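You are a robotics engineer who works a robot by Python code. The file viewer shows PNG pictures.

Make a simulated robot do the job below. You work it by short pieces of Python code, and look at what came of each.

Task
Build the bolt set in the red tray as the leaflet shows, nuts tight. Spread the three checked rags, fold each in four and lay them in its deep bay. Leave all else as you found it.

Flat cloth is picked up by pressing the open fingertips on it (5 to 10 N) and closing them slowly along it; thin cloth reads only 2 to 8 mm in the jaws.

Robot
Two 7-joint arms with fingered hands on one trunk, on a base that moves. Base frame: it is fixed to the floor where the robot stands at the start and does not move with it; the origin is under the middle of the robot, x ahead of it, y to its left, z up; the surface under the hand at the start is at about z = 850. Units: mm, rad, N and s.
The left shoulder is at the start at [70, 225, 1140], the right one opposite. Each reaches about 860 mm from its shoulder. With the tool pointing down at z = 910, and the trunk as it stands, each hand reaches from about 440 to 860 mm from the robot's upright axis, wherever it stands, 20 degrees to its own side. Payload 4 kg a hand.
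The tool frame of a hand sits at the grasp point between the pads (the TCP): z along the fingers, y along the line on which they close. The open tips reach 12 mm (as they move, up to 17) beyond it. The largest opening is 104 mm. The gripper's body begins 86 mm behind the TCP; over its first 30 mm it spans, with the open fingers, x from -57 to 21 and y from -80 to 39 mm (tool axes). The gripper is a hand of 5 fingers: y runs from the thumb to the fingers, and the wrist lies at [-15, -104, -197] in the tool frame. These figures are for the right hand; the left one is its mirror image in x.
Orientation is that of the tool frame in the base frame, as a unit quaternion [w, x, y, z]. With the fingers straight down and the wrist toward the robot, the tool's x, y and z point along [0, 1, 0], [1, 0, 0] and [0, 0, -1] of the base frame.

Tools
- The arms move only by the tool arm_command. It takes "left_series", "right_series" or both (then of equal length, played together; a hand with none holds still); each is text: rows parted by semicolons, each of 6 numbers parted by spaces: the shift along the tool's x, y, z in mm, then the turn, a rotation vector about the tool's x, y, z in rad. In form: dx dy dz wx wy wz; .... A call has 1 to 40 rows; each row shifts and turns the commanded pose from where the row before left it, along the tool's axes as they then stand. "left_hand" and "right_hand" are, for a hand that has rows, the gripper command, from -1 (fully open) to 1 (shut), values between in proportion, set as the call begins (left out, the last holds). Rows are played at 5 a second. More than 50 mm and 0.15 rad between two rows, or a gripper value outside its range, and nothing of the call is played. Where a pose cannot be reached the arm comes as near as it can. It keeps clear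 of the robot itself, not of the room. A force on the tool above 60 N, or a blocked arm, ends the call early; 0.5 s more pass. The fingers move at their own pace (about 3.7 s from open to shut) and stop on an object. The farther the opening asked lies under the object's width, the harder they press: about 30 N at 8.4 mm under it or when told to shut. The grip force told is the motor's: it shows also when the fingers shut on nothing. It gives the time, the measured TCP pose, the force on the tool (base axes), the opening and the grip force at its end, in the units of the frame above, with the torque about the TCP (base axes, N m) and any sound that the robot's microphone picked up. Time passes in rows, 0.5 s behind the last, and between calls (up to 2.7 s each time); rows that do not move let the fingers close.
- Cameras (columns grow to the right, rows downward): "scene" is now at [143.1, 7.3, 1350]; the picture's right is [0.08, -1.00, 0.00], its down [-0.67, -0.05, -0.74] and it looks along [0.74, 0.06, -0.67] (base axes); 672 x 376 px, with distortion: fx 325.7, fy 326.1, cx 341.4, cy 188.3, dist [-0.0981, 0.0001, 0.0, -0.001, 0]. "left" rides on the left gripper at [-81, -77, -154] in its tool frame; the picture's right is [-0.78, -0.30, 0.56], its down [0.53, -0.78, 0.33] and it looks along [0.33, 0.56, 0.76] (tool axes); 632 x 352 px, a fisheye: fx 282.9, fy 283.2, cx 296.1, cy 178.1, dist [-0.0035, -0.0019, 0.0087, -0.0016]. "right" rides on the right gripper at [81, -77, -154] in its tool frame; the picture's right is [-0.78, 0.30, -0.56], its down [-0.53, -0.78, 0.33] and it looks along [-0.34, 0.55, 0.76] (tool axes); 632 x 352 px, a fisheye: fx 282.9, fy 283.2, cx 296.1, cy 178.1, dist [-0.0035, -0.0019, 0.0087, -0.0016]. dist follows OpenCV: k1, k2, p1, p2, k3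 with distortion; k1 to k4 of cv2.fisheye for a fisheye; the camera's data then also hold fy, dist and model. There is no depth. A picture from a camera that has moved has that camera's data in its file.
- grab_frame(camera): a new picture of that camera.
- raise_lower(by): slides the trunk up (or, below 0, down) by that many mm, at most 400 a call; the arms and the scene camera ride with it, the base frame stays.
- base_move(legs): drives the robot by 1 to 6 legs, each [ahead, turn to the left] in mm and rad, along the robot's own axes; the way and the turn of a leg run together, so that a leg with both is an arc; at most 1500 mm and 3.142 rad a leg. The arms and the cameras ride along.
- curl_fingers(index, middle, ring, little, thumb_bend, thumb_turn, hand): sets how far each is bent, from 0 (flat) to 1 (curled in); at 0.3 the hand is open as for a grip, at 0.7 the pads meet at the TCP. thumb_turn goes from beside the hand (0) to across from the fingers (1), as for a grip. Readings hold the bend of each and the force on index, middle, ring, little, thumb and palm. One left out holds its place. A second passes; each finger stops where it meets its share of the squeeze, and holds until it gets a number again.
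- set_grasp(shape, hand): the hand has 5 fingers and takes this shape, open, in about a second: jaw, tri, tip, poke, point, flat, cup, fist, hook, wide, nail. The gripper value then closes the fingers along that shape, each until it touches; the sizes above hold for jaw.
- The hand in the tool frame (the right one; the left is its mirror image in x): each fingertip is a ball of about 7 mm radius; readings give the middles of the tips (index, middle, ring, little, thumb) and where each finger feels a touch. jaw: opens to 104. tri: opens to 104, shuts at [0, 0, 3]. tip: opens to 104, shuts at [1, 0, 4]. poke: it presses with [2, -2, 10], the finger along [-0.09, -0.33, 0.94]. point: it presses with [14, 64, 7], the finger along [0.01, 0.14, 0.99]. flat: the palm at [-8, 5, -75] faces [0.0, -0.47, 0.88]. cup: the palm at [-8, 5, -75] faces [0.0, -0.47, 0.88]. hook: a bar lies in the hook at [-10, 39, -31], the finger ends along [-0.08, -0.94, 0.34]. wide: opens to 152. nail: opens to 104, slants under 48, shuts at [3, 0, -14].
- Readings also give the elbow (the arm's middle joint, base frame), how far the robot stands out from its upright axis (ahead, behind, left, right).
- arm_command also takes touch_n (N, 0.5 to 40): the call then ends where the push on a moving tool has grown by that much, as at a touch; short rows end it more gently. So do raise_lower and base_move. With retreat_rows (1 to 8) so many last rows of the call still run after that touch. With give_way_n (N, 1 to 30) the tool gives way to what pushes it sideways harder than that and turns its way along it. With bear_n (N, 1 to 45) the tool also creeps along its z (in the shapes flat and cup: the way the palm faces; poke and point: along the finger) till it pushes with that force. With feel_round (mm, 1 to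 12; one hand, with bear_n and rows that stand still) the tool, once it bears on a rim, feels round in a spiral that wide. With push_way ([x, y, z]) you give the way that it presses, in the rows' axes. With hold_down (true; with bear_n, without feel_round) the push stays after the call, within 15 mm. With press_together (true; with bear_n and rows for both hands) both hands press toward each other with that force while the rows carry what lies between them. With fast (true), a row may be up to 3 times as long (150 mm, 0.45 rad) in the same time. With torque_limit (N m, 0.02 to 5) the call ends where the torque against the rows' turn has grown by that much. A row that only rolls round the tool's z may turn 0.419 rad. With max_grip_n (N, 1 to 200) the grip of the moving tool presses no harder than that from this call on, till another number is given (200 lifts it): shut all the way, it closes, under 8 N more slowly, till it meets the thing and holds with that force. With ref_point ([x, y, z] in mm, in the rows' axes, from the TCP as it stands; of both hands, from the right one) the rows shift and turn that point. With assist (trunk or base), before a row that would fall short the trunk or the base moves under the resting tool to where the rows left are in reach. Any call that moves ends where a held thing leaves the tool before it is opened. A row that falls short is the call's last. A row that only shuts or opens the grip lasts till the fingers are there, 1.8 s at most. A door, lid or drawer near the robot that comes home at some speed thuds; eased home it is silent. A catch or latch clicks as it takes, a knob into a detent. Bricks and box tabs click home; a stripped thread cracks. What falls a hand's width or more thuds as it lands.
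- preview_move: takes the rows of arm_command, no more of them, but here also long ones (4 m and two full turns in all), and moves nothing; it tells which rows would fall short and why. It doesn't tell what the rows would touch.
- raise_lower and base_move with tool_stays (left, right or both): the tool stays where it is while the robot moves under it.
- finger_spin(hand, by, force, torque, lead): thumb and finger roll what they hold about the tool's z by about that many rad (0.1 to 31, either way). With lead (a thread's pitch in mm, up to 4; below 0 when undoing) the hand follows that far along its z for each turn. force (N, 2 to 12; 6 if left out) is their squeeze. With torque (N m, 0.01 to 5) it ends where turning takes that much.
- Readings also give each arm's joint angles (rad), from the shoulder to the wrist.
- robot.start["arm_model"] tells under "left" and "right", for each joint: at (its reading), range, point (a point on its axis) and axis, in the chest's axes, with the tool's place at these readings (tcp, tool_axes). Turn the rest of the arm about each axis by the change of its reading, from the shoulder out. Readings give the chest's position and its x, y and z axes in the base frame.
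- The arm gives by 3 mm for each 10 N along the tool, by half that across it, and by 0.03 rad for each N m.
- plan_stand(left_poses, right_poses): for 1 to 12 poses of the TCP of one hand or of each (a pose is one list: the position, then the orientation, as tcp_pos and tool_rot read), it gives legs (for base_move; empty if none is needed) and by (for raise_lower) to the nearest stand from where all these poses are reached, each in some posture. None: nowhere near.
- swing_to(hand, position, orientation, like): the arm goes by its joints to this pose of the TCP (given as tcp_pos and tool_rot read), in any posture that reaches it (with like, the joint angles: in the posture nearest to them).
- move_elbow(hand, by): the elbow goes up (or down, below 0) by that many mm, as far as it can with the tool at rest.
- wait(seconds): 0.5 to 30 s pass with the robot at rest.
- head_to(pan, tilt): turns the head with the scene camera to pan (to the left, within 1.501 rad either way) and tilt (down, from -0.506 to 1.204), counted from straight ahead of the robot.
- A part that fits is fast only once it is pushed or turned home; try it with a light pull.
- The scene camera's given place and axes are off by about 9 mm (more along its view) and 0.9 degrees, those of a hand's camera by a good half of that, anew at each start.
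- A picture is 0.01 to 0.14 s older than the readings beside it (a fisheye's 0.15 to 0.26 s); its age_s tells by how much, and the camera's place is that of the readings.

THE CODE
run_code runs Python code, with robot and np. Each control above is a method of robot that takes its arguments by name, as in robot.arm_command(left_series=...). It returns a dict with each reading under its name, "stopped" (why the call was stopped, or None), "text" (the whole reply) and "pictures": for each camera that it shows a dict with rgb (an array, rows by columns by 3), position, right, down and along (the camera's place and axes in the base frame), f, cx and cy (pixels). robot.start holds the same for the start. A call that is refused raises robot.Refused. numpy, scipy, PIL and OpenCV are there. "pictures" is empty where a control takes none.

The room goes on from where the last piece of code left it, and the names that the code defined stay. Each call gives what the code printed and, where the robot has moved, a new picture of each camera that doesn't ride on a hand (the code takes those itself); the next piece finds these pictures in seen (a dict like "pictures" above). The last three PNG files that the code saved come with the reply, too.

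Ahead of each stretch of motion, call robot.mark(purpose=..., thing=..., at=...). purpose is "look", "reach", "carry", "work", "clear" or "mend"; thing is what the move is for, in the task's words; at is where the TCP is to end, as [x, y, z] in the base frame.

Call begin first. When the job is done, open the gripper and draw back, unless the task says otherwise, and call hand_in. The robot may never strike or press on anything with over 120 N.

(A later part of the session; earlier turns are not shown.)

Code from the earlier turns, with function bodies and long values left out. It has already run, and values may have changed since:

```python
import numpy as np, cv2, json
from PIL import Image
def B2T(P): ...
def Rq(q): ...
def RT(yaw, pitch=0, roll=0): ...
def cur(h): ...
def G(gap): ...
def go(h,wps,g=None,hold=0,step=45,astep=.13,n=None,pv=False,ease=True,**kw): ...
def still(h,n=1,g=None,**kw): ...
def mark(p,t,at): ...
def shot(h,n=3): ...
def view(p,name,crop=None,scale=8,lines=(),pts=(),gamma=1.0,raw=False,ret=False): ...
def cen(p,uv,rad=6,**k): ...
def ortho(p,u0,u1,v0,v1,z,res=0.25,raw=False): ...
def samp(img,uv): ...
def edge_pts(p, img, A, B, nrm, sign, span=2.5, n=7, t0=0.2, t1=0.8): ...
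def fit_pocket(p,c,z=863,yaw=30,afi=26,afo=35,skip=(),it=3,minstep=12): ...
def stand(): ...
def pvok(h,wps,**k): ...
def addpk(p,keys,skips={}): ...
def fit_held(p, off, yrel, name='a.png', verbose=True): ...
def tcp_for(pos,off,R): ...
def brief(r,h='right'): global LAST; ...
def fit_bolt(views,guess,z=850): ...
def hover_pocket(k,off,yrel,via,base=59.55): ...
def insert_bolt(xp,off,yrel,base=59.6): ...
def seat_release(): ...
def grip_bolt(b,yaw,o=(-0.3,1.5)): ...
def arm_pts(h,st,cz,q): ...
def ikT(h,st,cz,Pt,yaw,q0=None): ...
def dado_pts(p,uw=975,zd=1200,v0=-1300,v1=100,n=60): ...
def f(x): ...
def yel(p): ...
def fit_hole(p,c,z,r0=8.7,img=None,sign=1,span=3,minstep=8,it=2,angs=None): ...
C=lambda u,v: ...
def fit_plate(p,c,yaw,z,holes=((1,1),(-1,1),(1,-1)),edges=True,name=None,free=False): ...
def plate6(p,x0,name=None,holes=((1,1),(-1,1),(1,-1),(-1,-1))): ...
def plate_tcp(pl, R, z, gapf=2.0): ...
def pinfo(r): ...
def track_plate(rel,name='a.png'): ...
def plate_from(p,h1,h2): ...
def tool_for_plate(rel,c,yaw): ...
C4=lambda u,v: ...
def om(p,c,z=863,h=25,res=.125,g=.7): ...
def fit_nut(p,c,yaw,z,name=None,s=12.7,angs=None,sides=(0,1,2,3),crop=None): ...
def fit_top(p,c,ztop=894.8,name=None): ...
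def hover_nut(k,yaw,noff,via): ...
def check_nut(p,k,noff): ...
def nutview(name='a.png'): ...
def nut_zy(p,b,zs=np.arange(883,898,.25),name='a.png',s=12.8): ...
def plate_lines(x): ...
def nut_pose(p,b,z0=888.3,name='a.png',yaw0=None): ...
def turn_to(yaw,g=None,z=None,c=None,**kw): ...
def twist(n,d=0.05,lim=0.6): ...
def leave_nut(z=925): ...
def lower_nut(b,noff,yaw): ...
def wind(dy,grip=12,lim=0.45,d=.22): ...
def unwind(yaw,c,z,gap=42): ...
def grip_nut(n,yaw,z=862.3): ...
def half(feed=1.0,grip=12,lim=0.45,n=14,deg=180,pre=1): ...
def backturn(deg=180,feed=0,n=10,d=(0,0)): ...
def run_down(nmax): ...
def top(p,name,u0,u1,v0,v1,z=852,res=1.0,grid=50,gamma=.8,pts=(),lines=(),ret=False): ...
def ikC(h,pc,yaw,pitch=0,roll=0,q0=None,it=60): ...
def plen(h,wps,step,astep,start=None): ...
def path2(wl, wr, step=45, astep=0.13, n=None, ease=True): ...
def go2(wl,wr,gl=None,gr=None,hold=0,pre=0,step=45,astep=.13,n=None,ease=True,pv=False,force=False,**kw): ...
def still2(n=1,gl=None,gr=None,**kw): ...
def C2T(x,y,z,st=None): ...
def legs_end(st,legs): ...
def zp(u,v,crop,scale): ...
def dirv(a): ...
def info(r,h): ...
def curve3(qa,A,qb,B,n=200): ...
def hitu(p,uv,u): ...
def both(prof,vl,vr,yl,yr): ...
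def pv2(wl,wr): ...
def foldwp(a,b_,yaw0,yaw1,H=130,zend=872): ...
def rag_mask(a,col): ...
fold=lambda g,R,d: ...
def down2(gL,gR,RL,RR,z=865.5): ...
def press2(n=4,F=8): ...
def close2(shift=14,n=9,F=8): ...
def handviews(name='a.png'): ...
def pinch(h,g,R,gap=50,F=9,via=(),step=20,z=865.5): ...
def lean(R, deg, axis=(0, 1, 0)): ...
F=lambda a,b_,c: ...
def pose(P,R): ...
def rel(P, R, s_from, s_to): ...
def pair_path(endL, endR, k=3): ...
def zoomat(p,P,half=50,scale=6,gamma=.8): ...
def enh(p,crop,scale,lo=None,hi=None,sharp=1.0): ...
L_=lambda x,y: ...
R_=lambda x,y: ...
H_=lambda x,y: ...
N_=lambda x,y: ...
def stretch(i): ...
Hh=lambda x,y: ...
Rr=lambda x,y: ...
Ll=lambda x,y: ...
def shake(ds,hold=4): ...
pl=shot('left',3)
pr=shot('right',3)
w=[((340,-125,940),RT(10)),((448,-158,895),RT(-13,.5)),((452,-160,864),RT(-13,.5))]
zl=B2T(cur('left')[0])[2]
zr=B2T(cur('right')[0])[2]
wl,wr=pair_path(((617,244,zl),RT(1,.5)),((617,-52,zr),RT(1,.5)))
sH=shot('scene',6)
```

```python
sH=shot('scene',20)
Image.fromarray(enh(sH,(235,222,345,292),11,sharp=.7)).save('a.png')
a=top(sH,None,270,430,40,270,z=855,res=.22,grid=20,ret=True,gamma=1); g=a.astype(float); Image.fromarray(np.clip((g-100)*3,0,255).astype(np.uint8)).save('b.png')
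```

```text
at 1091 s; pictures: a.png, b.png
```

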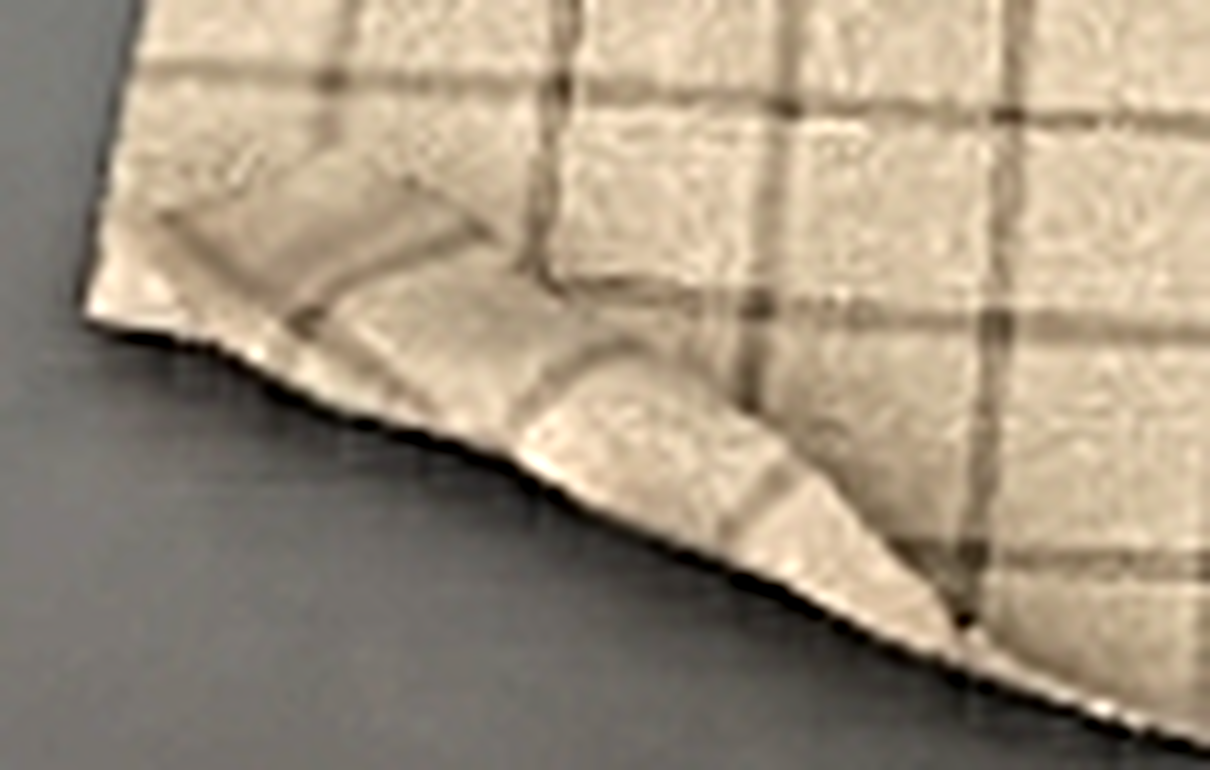

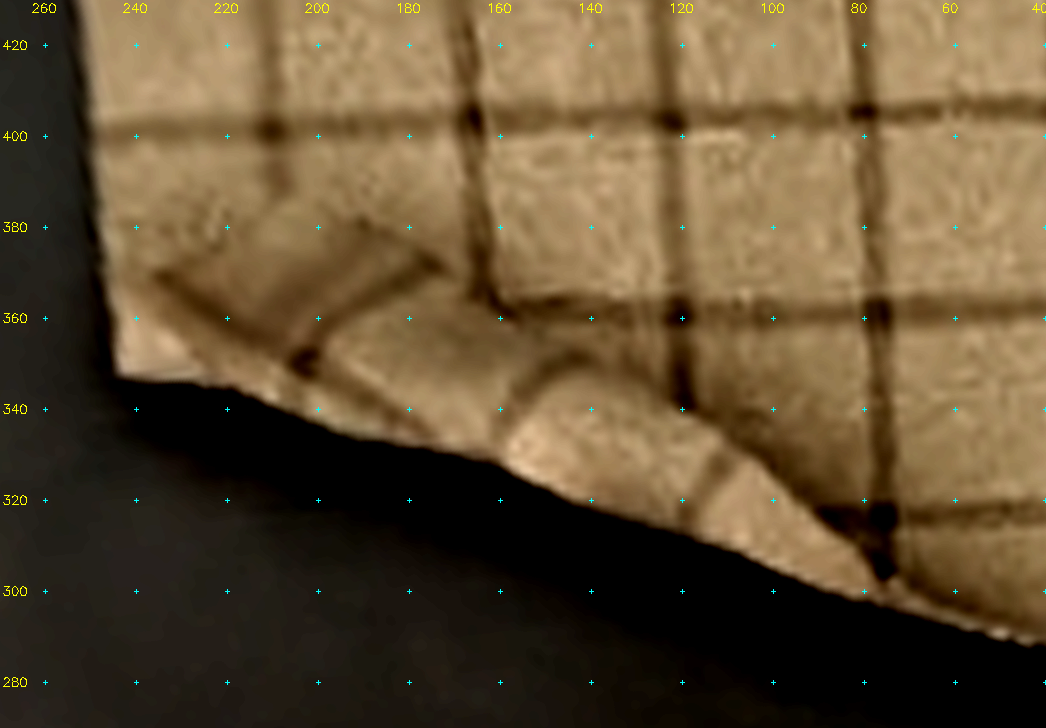

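```python
mark('mend','white rag',(290,228,866))
R=RT(-18,.5)
w=[((610,242,890),RT(0,.5)),((500,212,905),RT(-12,.5)),((415,190,885),R),((402,193,865.5),R)]
w2=[((345,212,865.5),R),((288,230,865.5),R)]
assert pvok('left',w+w2+[((295,232,900),R)])
go('left',w,g=G(6),step=26)
go('left',w2,step=12)
pl=shot('left',3); sH=shot('scene',4)
view(pl,'a.png',(200,80,520,350),3.2,gamma=.8); top(sH,'b.png',220,680,-150,340,z=853,res=.5,grid=25)
```

```text
t 1093.8 | l T[402.5 191.7 863.2] y-17.8 F[0.2 0.  1.6] gap 6.5 gf 0.0 left joints allow a turn about the tool's z of: [0.524, -2.094]
t 1096.8 | l T[287.2 229.8 866.7] y-17.8 F[0.6 1.2 1.2] gap 6.6 gf 0.1 left joints allow a turn about the tool's z of: [0.524, -1.745]
at 1097 s; pictures: scene, a.png, b.png
```

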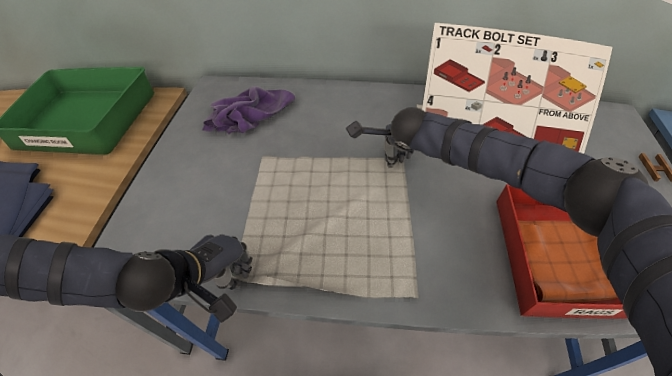

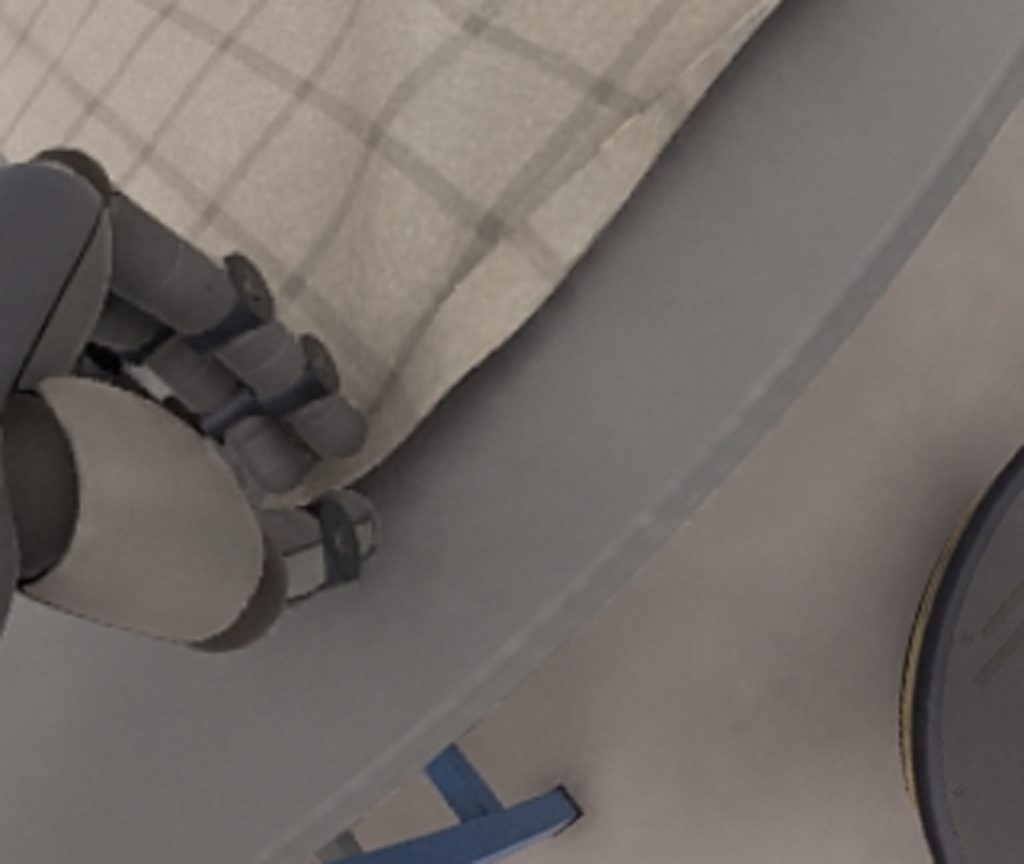

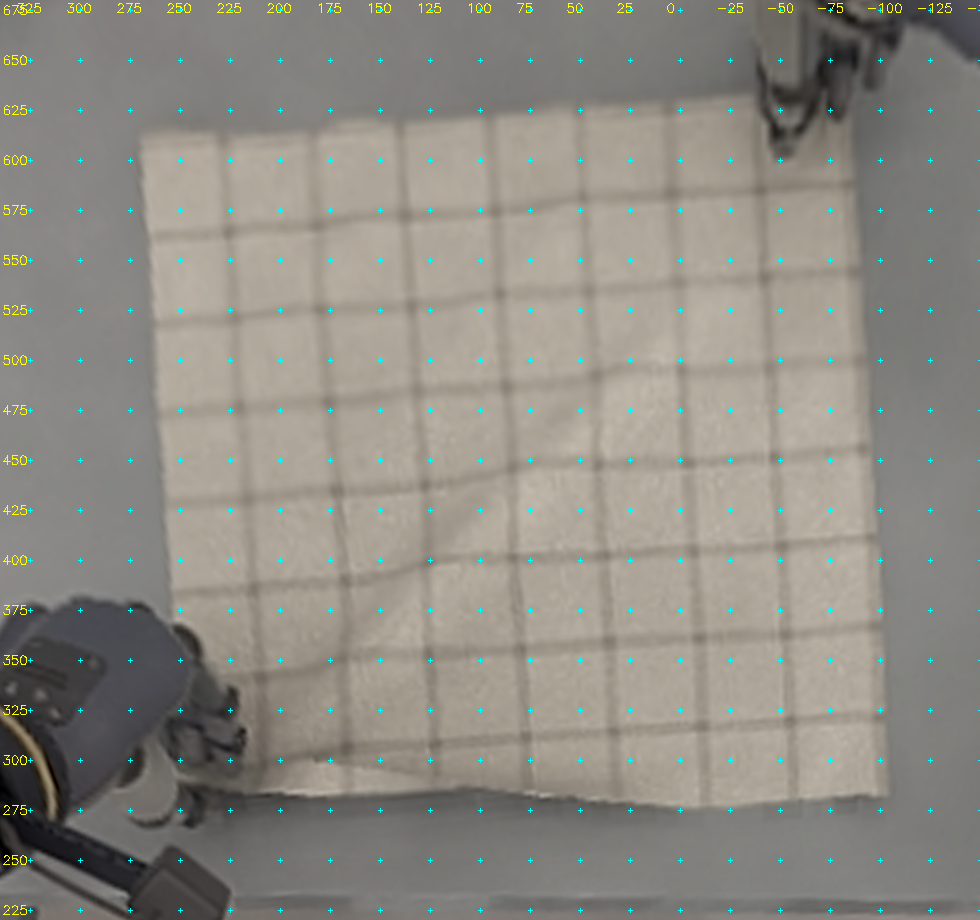

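```python
w=[((268,234,865.5),R),((258,236,864),R)]
assert pvok('left',w+[((258,236,859),R),((275,236,900),R)])
go('left',w,step=9)
still('left',3,bear_n=8)
go('left',[((256,237,880),R),((300,235,915),RT(-12,.5))],step=18)
pl=shot('left',3); sH=shot('scene',4)
view(pl,'a.png',(200,80,560,352),3.2,gamma=.8); top(sH,'b.png',220,680,-150,340,z=853,res=.5,grid=25)
```

```text
t 1098.3 | l T[258.7 236.  865.6] y-18.2 F[1.1 0.1 4.6] gap 7.1 gf 6.5 left joints allow a turn about the tool's z of: [0.698, -1.745]
t 1099.4 | l T[258.  236.  863.9] y-18.1 F[0.1 0.1 6.5] gap 5.4 gf 0.8 left joints allow a turn about the tool's z of: [0.698, -1.745]
t 1100.9 | l T[272.7 236.5 890.5] y-16.2 F[-0.6 -0.2  0.4] gap 6.1 gf 0.1 left joints allow a turn about the tool's z of: [0.524, -1.745] stopped in row 4 (left hand): the held thing left the tool; the commanded pose is now the measured one
at 1101 s; pictures: scene, a.png, b.png
```

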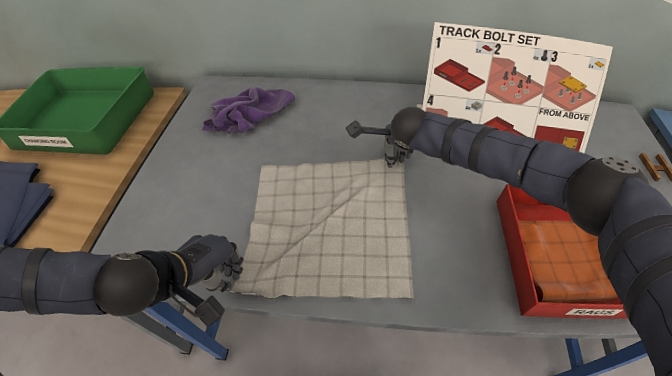

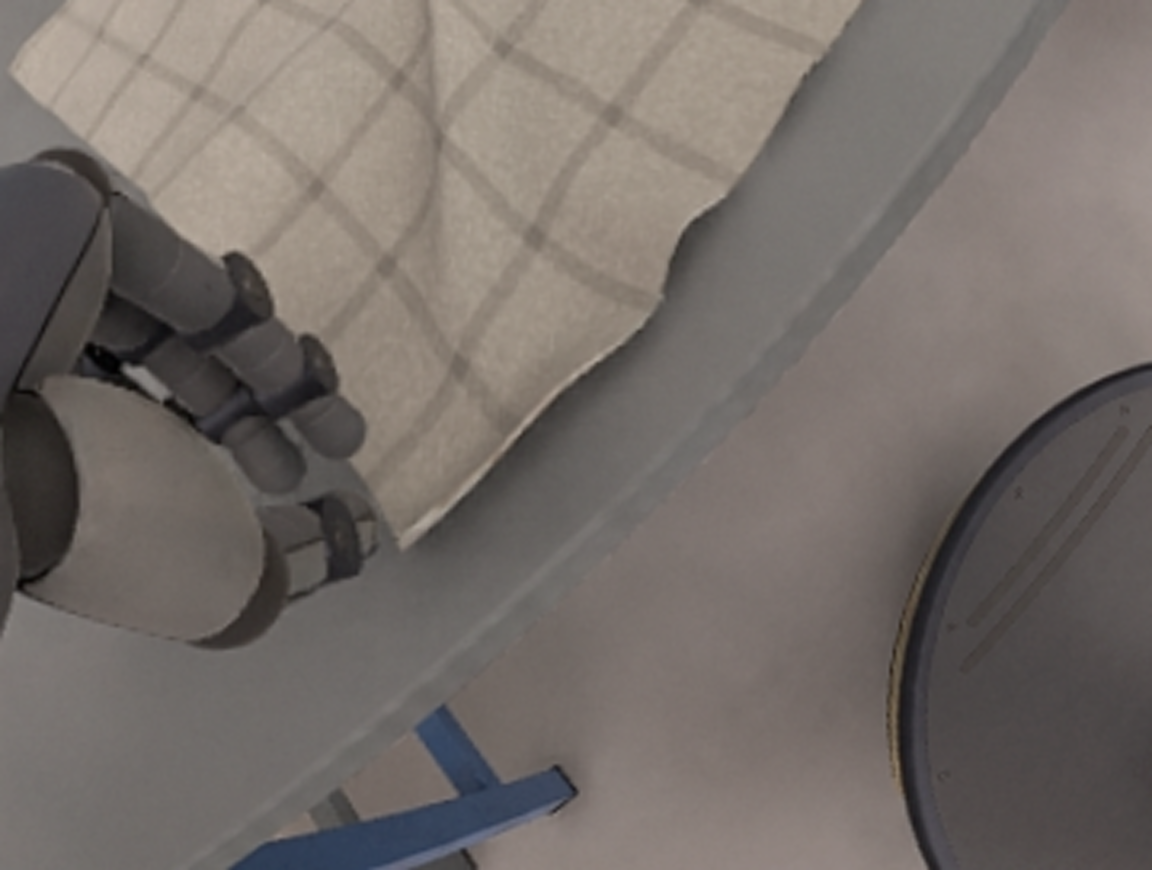

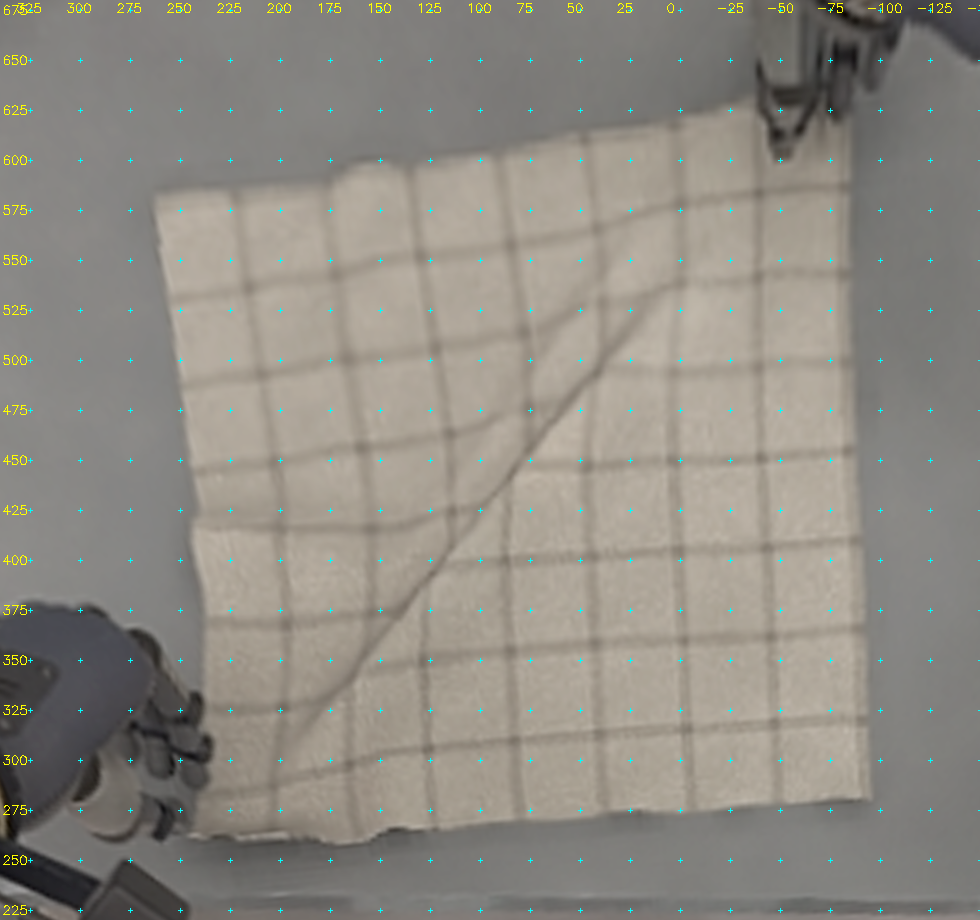

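```python
gL=(409,221); gR=(457,-64); RL=RT(3,.7); RR=RT(2,.7)
mark('reach','white rag',(gL[0],gL[1],865))
wl=[((320,232,918),RT(-8)),((395,223,912),RT(1)),((gL[0],gL[1],897),RL)]
wr=[((610,-54,895),RT(1)),((500,-61,915),RT(2)),((gR[0],gR[1],897),RR)]
go2(wl,wr,gl=G(48),gr=G(48),step=24)
pl=shot('left',4); pr=shot('right',4)
a=top(pl,None,320,620,100,290,z=852,res=.4,grid=25,ret=True,pts=[gL]); b=top(pr,None,360,660,-130,60,z=852,res=.4,grid=25,ret=True,pts=[gR])
Image.fromarray(np.hstack([a,b])).save('b.png')
Image.fromarray(np.hstack([view(pl,None,(250,130,420,300),4.4,gamma=.65,ret=True),view(pr,None,(172,130,342,300),4.4,gamma=.65,ret=True)])).save('a.png')
```

```text
t 1103.3 | l T[409.4 220.8 897.3] y2.9 F[-0.2 -0.1  1.5] gap 47.8 gf 0.1 | r T[458.1 -64.8 897. ] y1.9 F[1.6 2.1 1.4] gap 46.4 gf 0.0 left joints allow a turn about the tool's z of: [0.873, -1.745] right joints allow a turn about the tool's z of: [1.92, -1.047]
at 1103 s; pictures: scene, b.png, a.png
```

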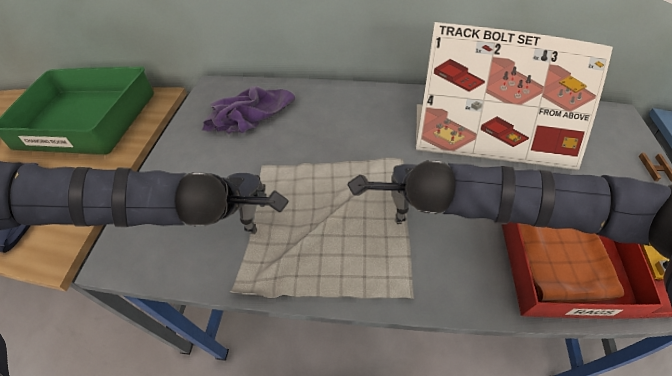

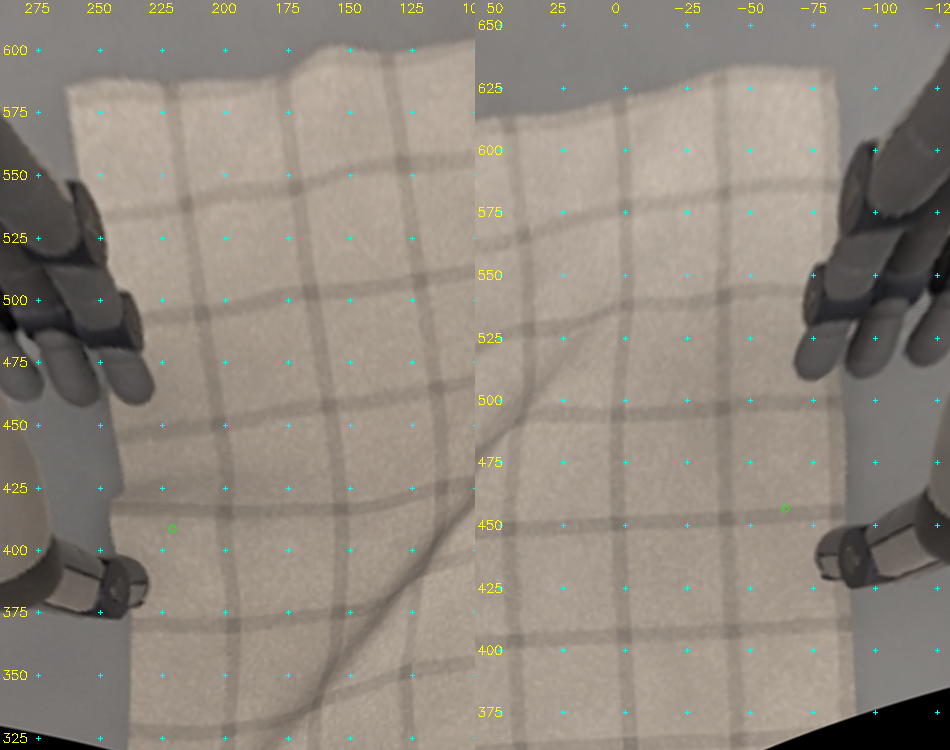

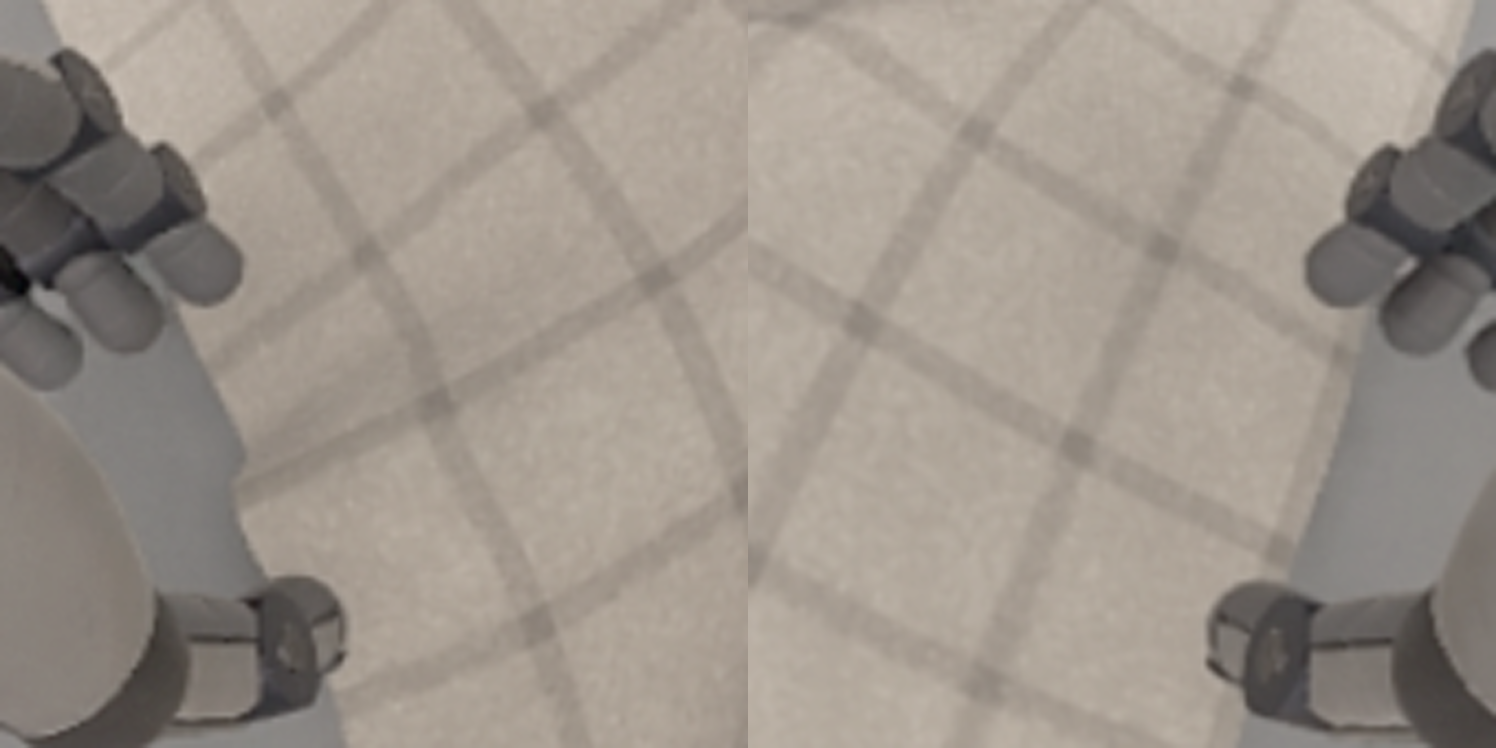

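```python
gL=(410,218); gR=(457,-64)
down2(gL,gR,RL,RR)
mark('work','white rag',(gL[0],gL[1],863))
press2(5,9)
r=still2(8,gl=1,gr=1,bear_n=9,max_grip_n=7); info(r,'left'); info(r,'right')
pl,pr=handviews('a.png')
```

```text
t 1104.3 | l T[409.8 217.9 864.7] y2.9 F[-0.3  0.4  1.6] gap 47.8 gf 0.1 | r T[456.5 -63.5 865.5] y1.9 F[-0.1  2.1  1.9] gap 46.4 gf 0.1 left joints allow a turn about the tool's z of: [0.873, -1.92] right joints allow a turn about the tool's z of: [2.094, -0.873]
t 1105.8 | l T[408.9 217.4 862.2] y2.9 F[-0.2  0.5  8.7] gap 48.5 gf 0.1 | r T[456.1 -63.2 863. ] y1.9 F[0.2 2.9 7.9] gap 48.3 gf 0.1 left joints allow a turn about the tool's z of: [0.873, -1.92] right joints allow a turn about the tool's z of: [2.094, -0.873]
t 1110.0 | l T[409.2 217.3 862.5] y2.9 F[-2.5 -0.9 10.5] gap 0.0 gf 7.4 | r T[455.1 -63.3 862.3] y2.0 F[0.6 2.8 8.1] gap 1.4 gf 7.2 left joints allow a turn about the tool's z of: [0.873, -1.92] right joints allow a turn about the tool's z of: [2.094, -0.873]
   left [[-6.0, 3.2, 3.8], [11.0, 3.3, 4.1], [1.1, -15.8, 3.5]] [0.0, 0.0, 0.0, 0.0, 1.5, 0.0] [-1.51, -0.36, 8.76]
   right [[4.7, -1.2, 2.7], [-11.4, -2.5, 2.7], [-1.0, -17.1, 2.1]] [0.1, 0.1, 0.1, 0.0, 0.0, 0.0] [0.21, 2.38, 8.5]
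at 1110 s; pictures: scene, a.png
```

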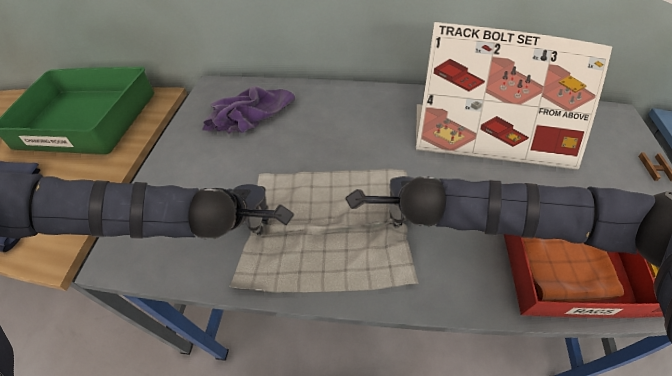

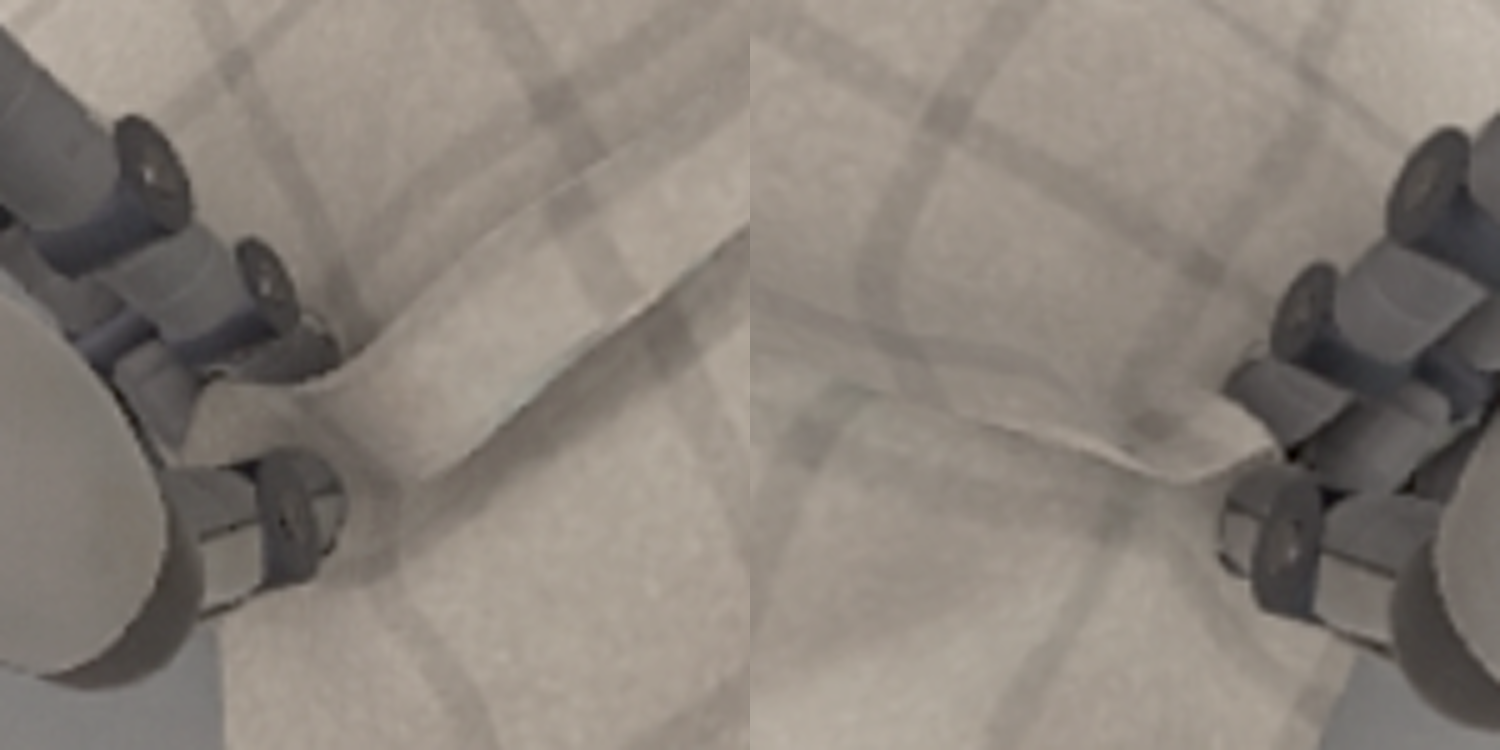

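```python
mark('work','white rag',(385,227,1055))
wl=[((409,219,900),RT(3)),((400,224,990),RT(2)),((385,227,1055),RT(0))]
wr=[((453,-65,900),RT(2)),((420,-69,990),RT(1)),((385,-71,1055),RT(0))]
go2(wl,wr,gl=1,gr=1,pre=2,max_grip_n=20,step=22,hold=2)
sH=shot('scene',2); view(sH,'a.png',(150,110,520,330),3.5)
pl=shot('left',2); pr=shot('right',2)
Image.fromarray(np.vstack([view(pl,None,None,1.5,gamma=.8,ret=True),view(pr,None,None,1.5,gamma=.8,ret=True)])).save('b.png')
```

```text
t 1113.1 | l T[ 385.   227.6 1050.3] y0.3 F[-0.3 -0.2 -0.6] gap 0.0 gf 20.1 | r T[ 386.3  -70.7 1050.3] y-0.2 F[ 0.5  1.6 -1.3] gap 0.0 gf 19.8 left joints allow a turn about the tool's z of: [4.014, -1.745] right joints allow a turn about the tool's z of: [2.094, -4.363]
at 1114 s; pictures: scene, a.png, b.png
```

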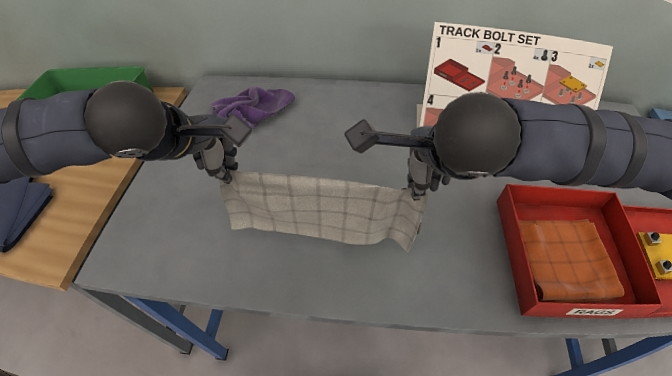

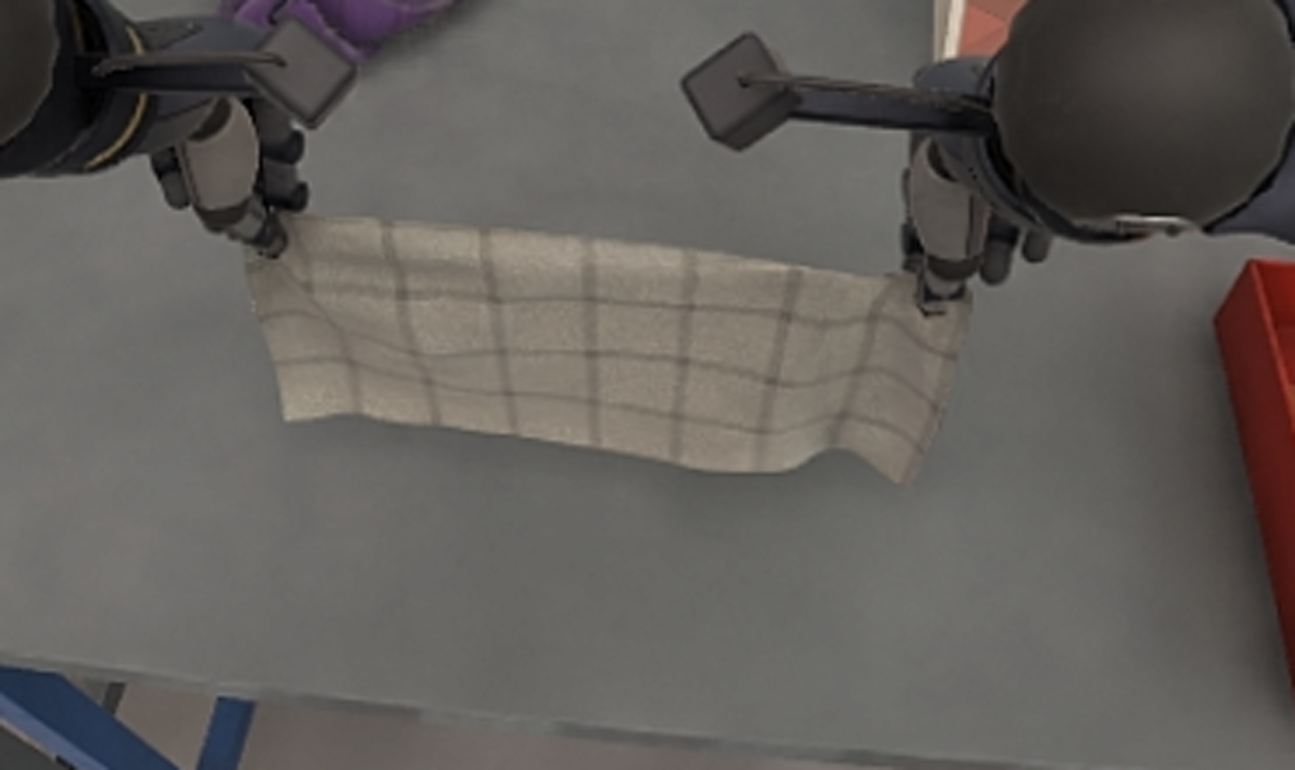

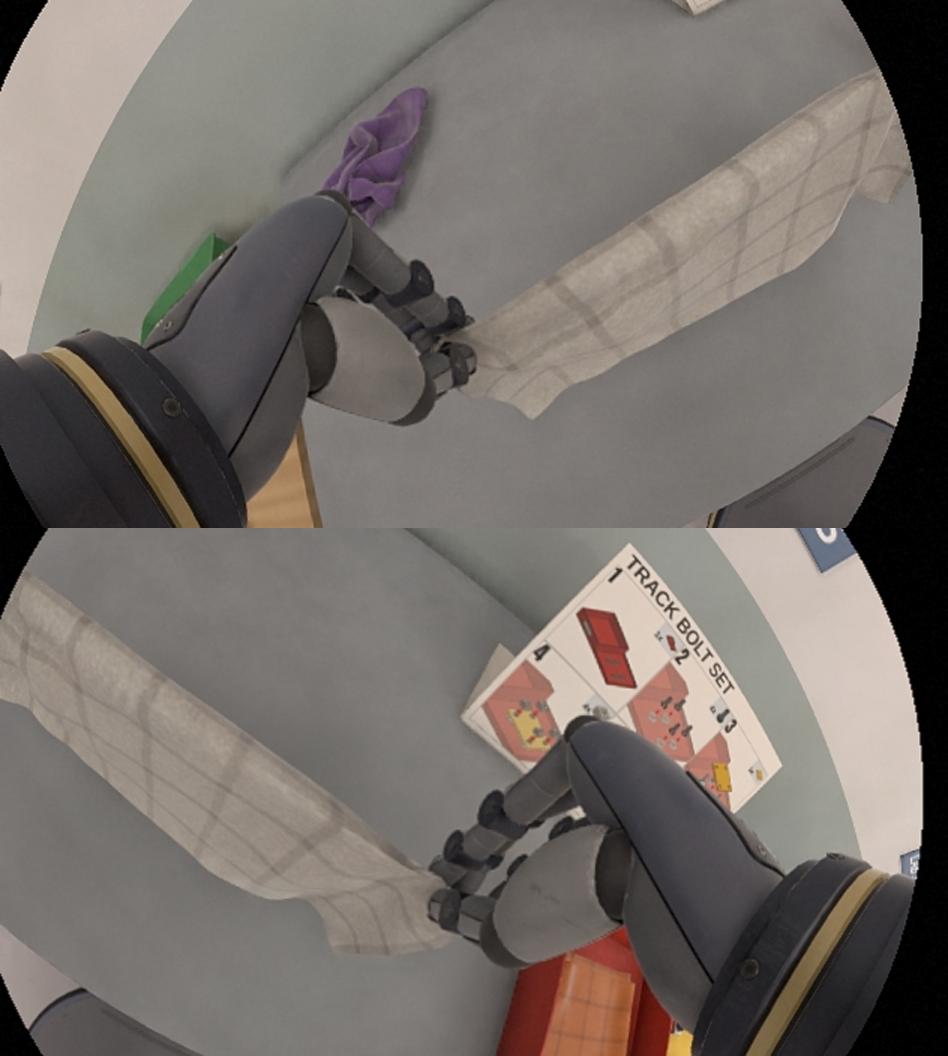

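```python
prof=[(300,1055,-15),(205,1020,-32),(197,935,-32),(260,918,-30),(400,905,-20),(500,888,-14),(530,875,-12)]
wl=[((u,227,z),RT(0,p)) for u,z,p in prof]; wr=[((u,-72,z),RT(0,p)) for u,z,p in prof]
print(go2(wl[:3],wr[:3],step=26,pv=True),go2(wl,wr,step=26,pv=True))
```

```text
PV: left hand would fall short: row 7, 8 (row 7: joint 4 at its end (1 is at the shoulder); short by 11.0 mm and 0.017 rad; another posture of the arm reaches the last pose; with assist the robot looks for a place from which the rows are in reach)
PV: left hand would fall short: row 7, 8 (row 7: joint 4 at its end (1 is at the shoulder); short by 11.0 mm and 0.017 rad; another posture of the arm reaches the last pose; with assist the robot looks for a place from which the rows are in reach)
False False
at 1116 s; pictures: scene
```

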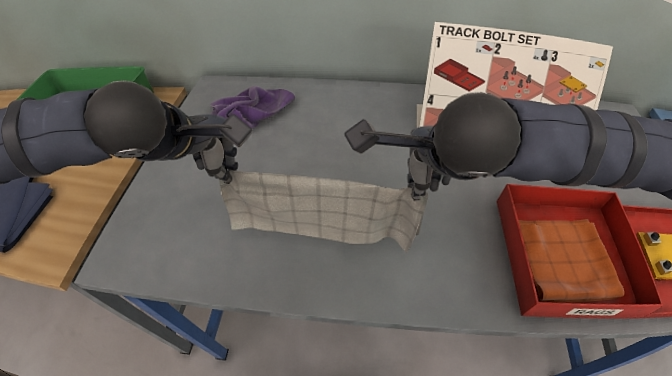

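```python
prof=[(300,1050,-27),(208,1018,-42),(200,935,-40),(260,918,-36),(400,905,-24),(500,888,-16),(532,876,-14)]
wl=[((u,227,z),RT(0,p)) for u,z,p in prof]; wr=[((u,-72,z),RT(0,p)) for u,z,p in prof]
mark('work','white rag',(532,227,876))
assert go2(wl,wr,step=26,pv=True)
go2(wl[:3],wr[:3],step=24,astep=.1,hold=1)
sE=shot('scene',2); plE=shot('left',1); prE=shot('right',1)
Image.fromarray(np.vstack([view(plE,None,None,1.5,gamma=.8,ret=True),view(prE,None,None,1.5,gamma=.8,ret=True)])).save('b.png')
go2(wl[3:],wr[3:],step=22)
sH=shot('scene',4); top(sH,'a.png',300,640,-150,300,z=853,res=.45,grid=25)
```

```text
t 1119.6 | l T[200.1 226.7 935.3] y-0.1 F[0.4 1.5 1.7] gap 0.0 gf 19.7 | r T[200.2 -73.2 934.4] y0.1 F[-0.4  3.7  1.5] gap 0.0 gf 19.3 left joints allow a turn about the tool's z of: [4.014, -2.094] right joints allow a turn about the tool's z of: [2.094, -4.363]
t 1124.8 | l T[532.7 228.4 878.1] y0.1 F[-1.1 -0.7  1.4] gap 0.0 gf 20.3 | r T[532.4 -71.1 877.1] y0.3 F[-1.   2.4  1. ] gap 0.0 gf 19.6 left joints allow a turn about the tool's z of: [1.571, -1.745] right joints allow a turn about the tool's z of: [1.396, -1.571]
at 1125 s; pictures: scene, b.png, a.png
```

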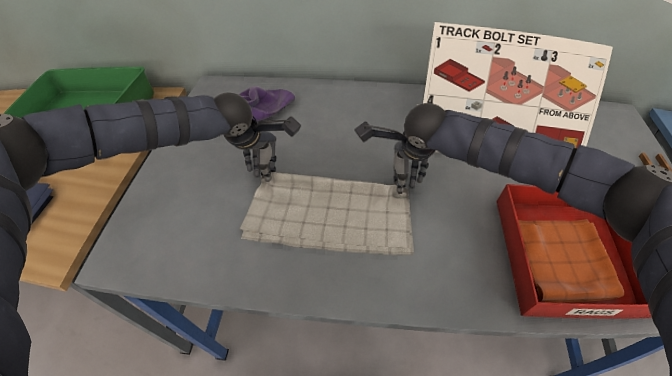

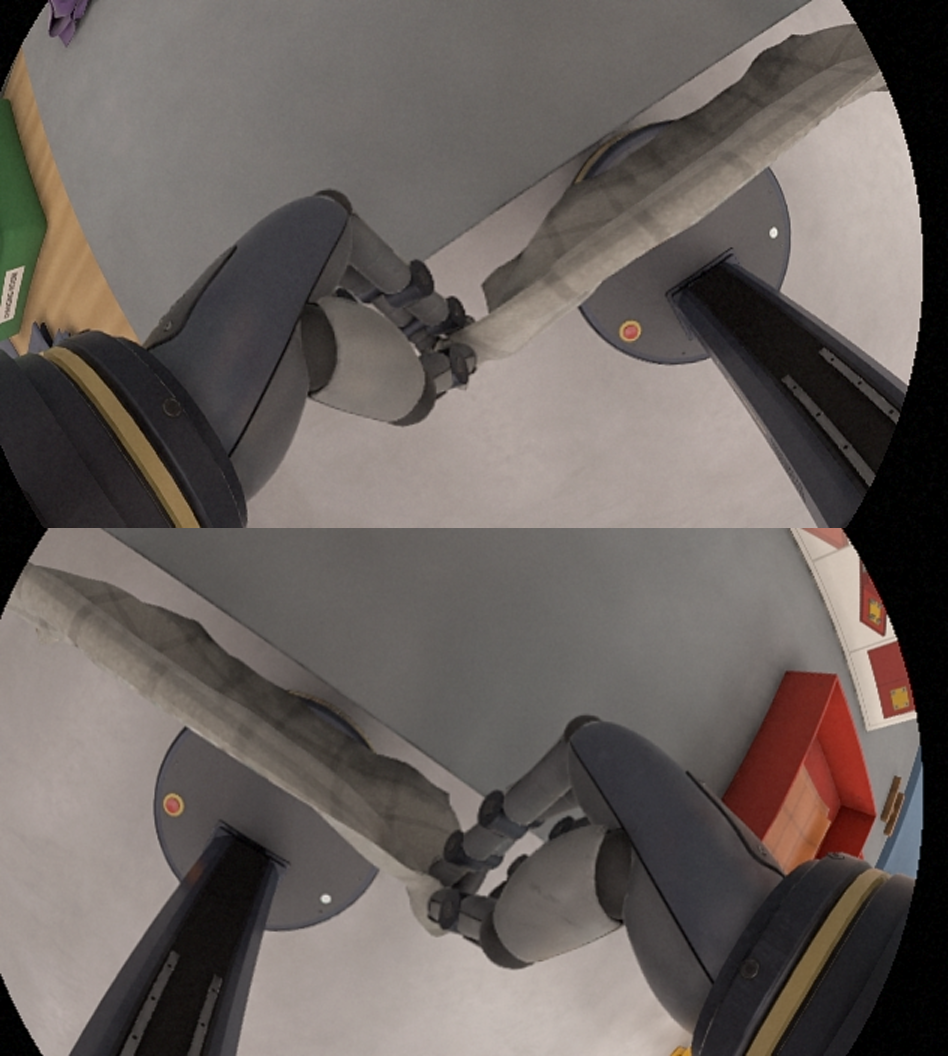

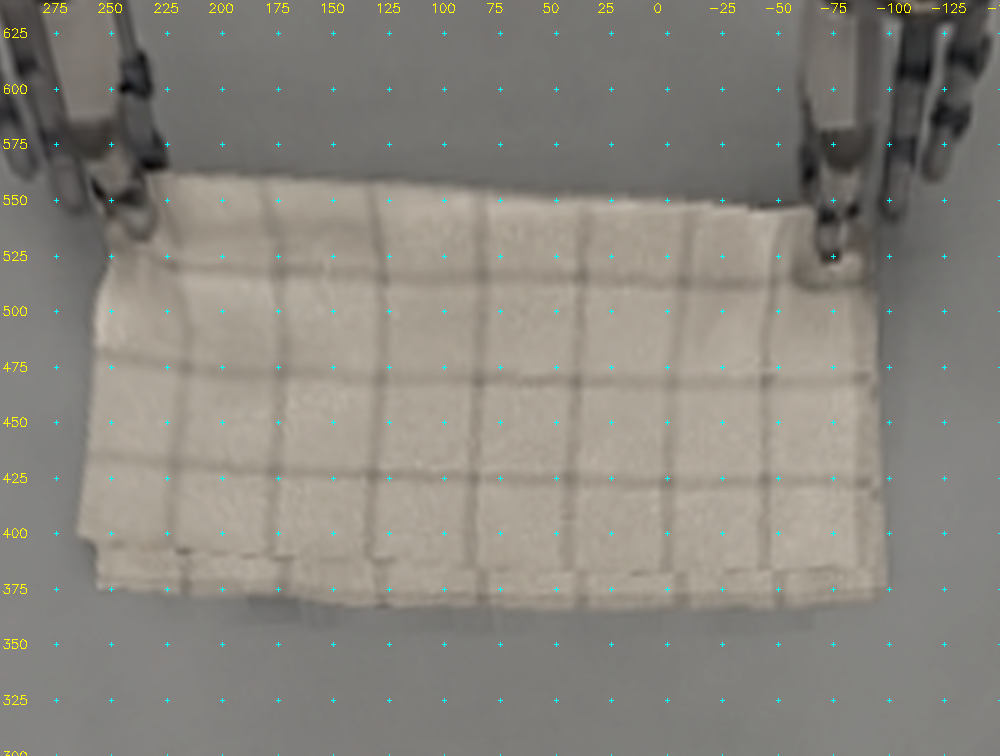

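```python
mark('clear','white rag',(575,227,915))
prof=[(548,874,-10),(572,880,-6),(578,918,0)]
wl=[((u,227,z),RT(0,p)) for u,z,p in prof]; wr=[((u,-70,z),RT(0,p)) for u,z,p in prof]
go2(wl,wr,gl=G(40),gr=G(40),n=8,pre=1)
gL=(524,82); gR=(412,82); RL=RT(-90,.7); RR=RT(88,.7)
mark('reach','white rag',(gL[0],gL[1],868))
wl=[((572,200,930),RT(-35)),((540,125,925),RT(-78)),((gL[0],gL[1],897),RL)]
wr=[((505,-55,932),RT(30)),((425,20,925),RT(75)),((gR[0],gR[1],897),RR)]
go2(wl[:1],wr[:1],gl=G(50),gr=G(50),step=30,astep=.14)
sH=shot('scene',4); top(sH,'a.png',300,640,-150,300,z=854,res=.45,grid=25,pts=[gL,gR])
pl=shot('left',3); top(pl,'b.png',300,640,-150,300,z=854,res=.45,grid=25,pts=[gL,gR])
print(pv2(wl[1:]+[((gL[0],gL[1],858),RL)],wr[1:]+[((gR[0],gR[1],858),RR)]))
```

```text
t 1128.7 | l T[577.1 226.8 916.8] y0.0 F[0.  0.1 0.7] gap 38.8 gf 0.2 | r T[578.1 -69.5 918.1] y-0.1 F[ 0.3  2.  -0.3] gap 41.5 gf 0.0 left joints allow a turn about the tool's z of: [0.349, -1.92] right joints allow a turn about the tool's z of: [1.571, -1.745]
t 1130.2 | l T[572.2 199.3 929.7] y-35.1 F[-0.9  0.6  1.4] gap 48.1 gf 0.0 | r T[505.2 -55.5 932.3] y30.0 F[1.3 2.7 0. ] gap 49.8 gf 0.1 left joints allow a turn about the tool's z of: [1.222, 0.0] right joints allow a turn about the tool's z of: [2.793, -2.269]
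every row is in reach
at 1130 s; pictures: scene, a.png, b.png
```

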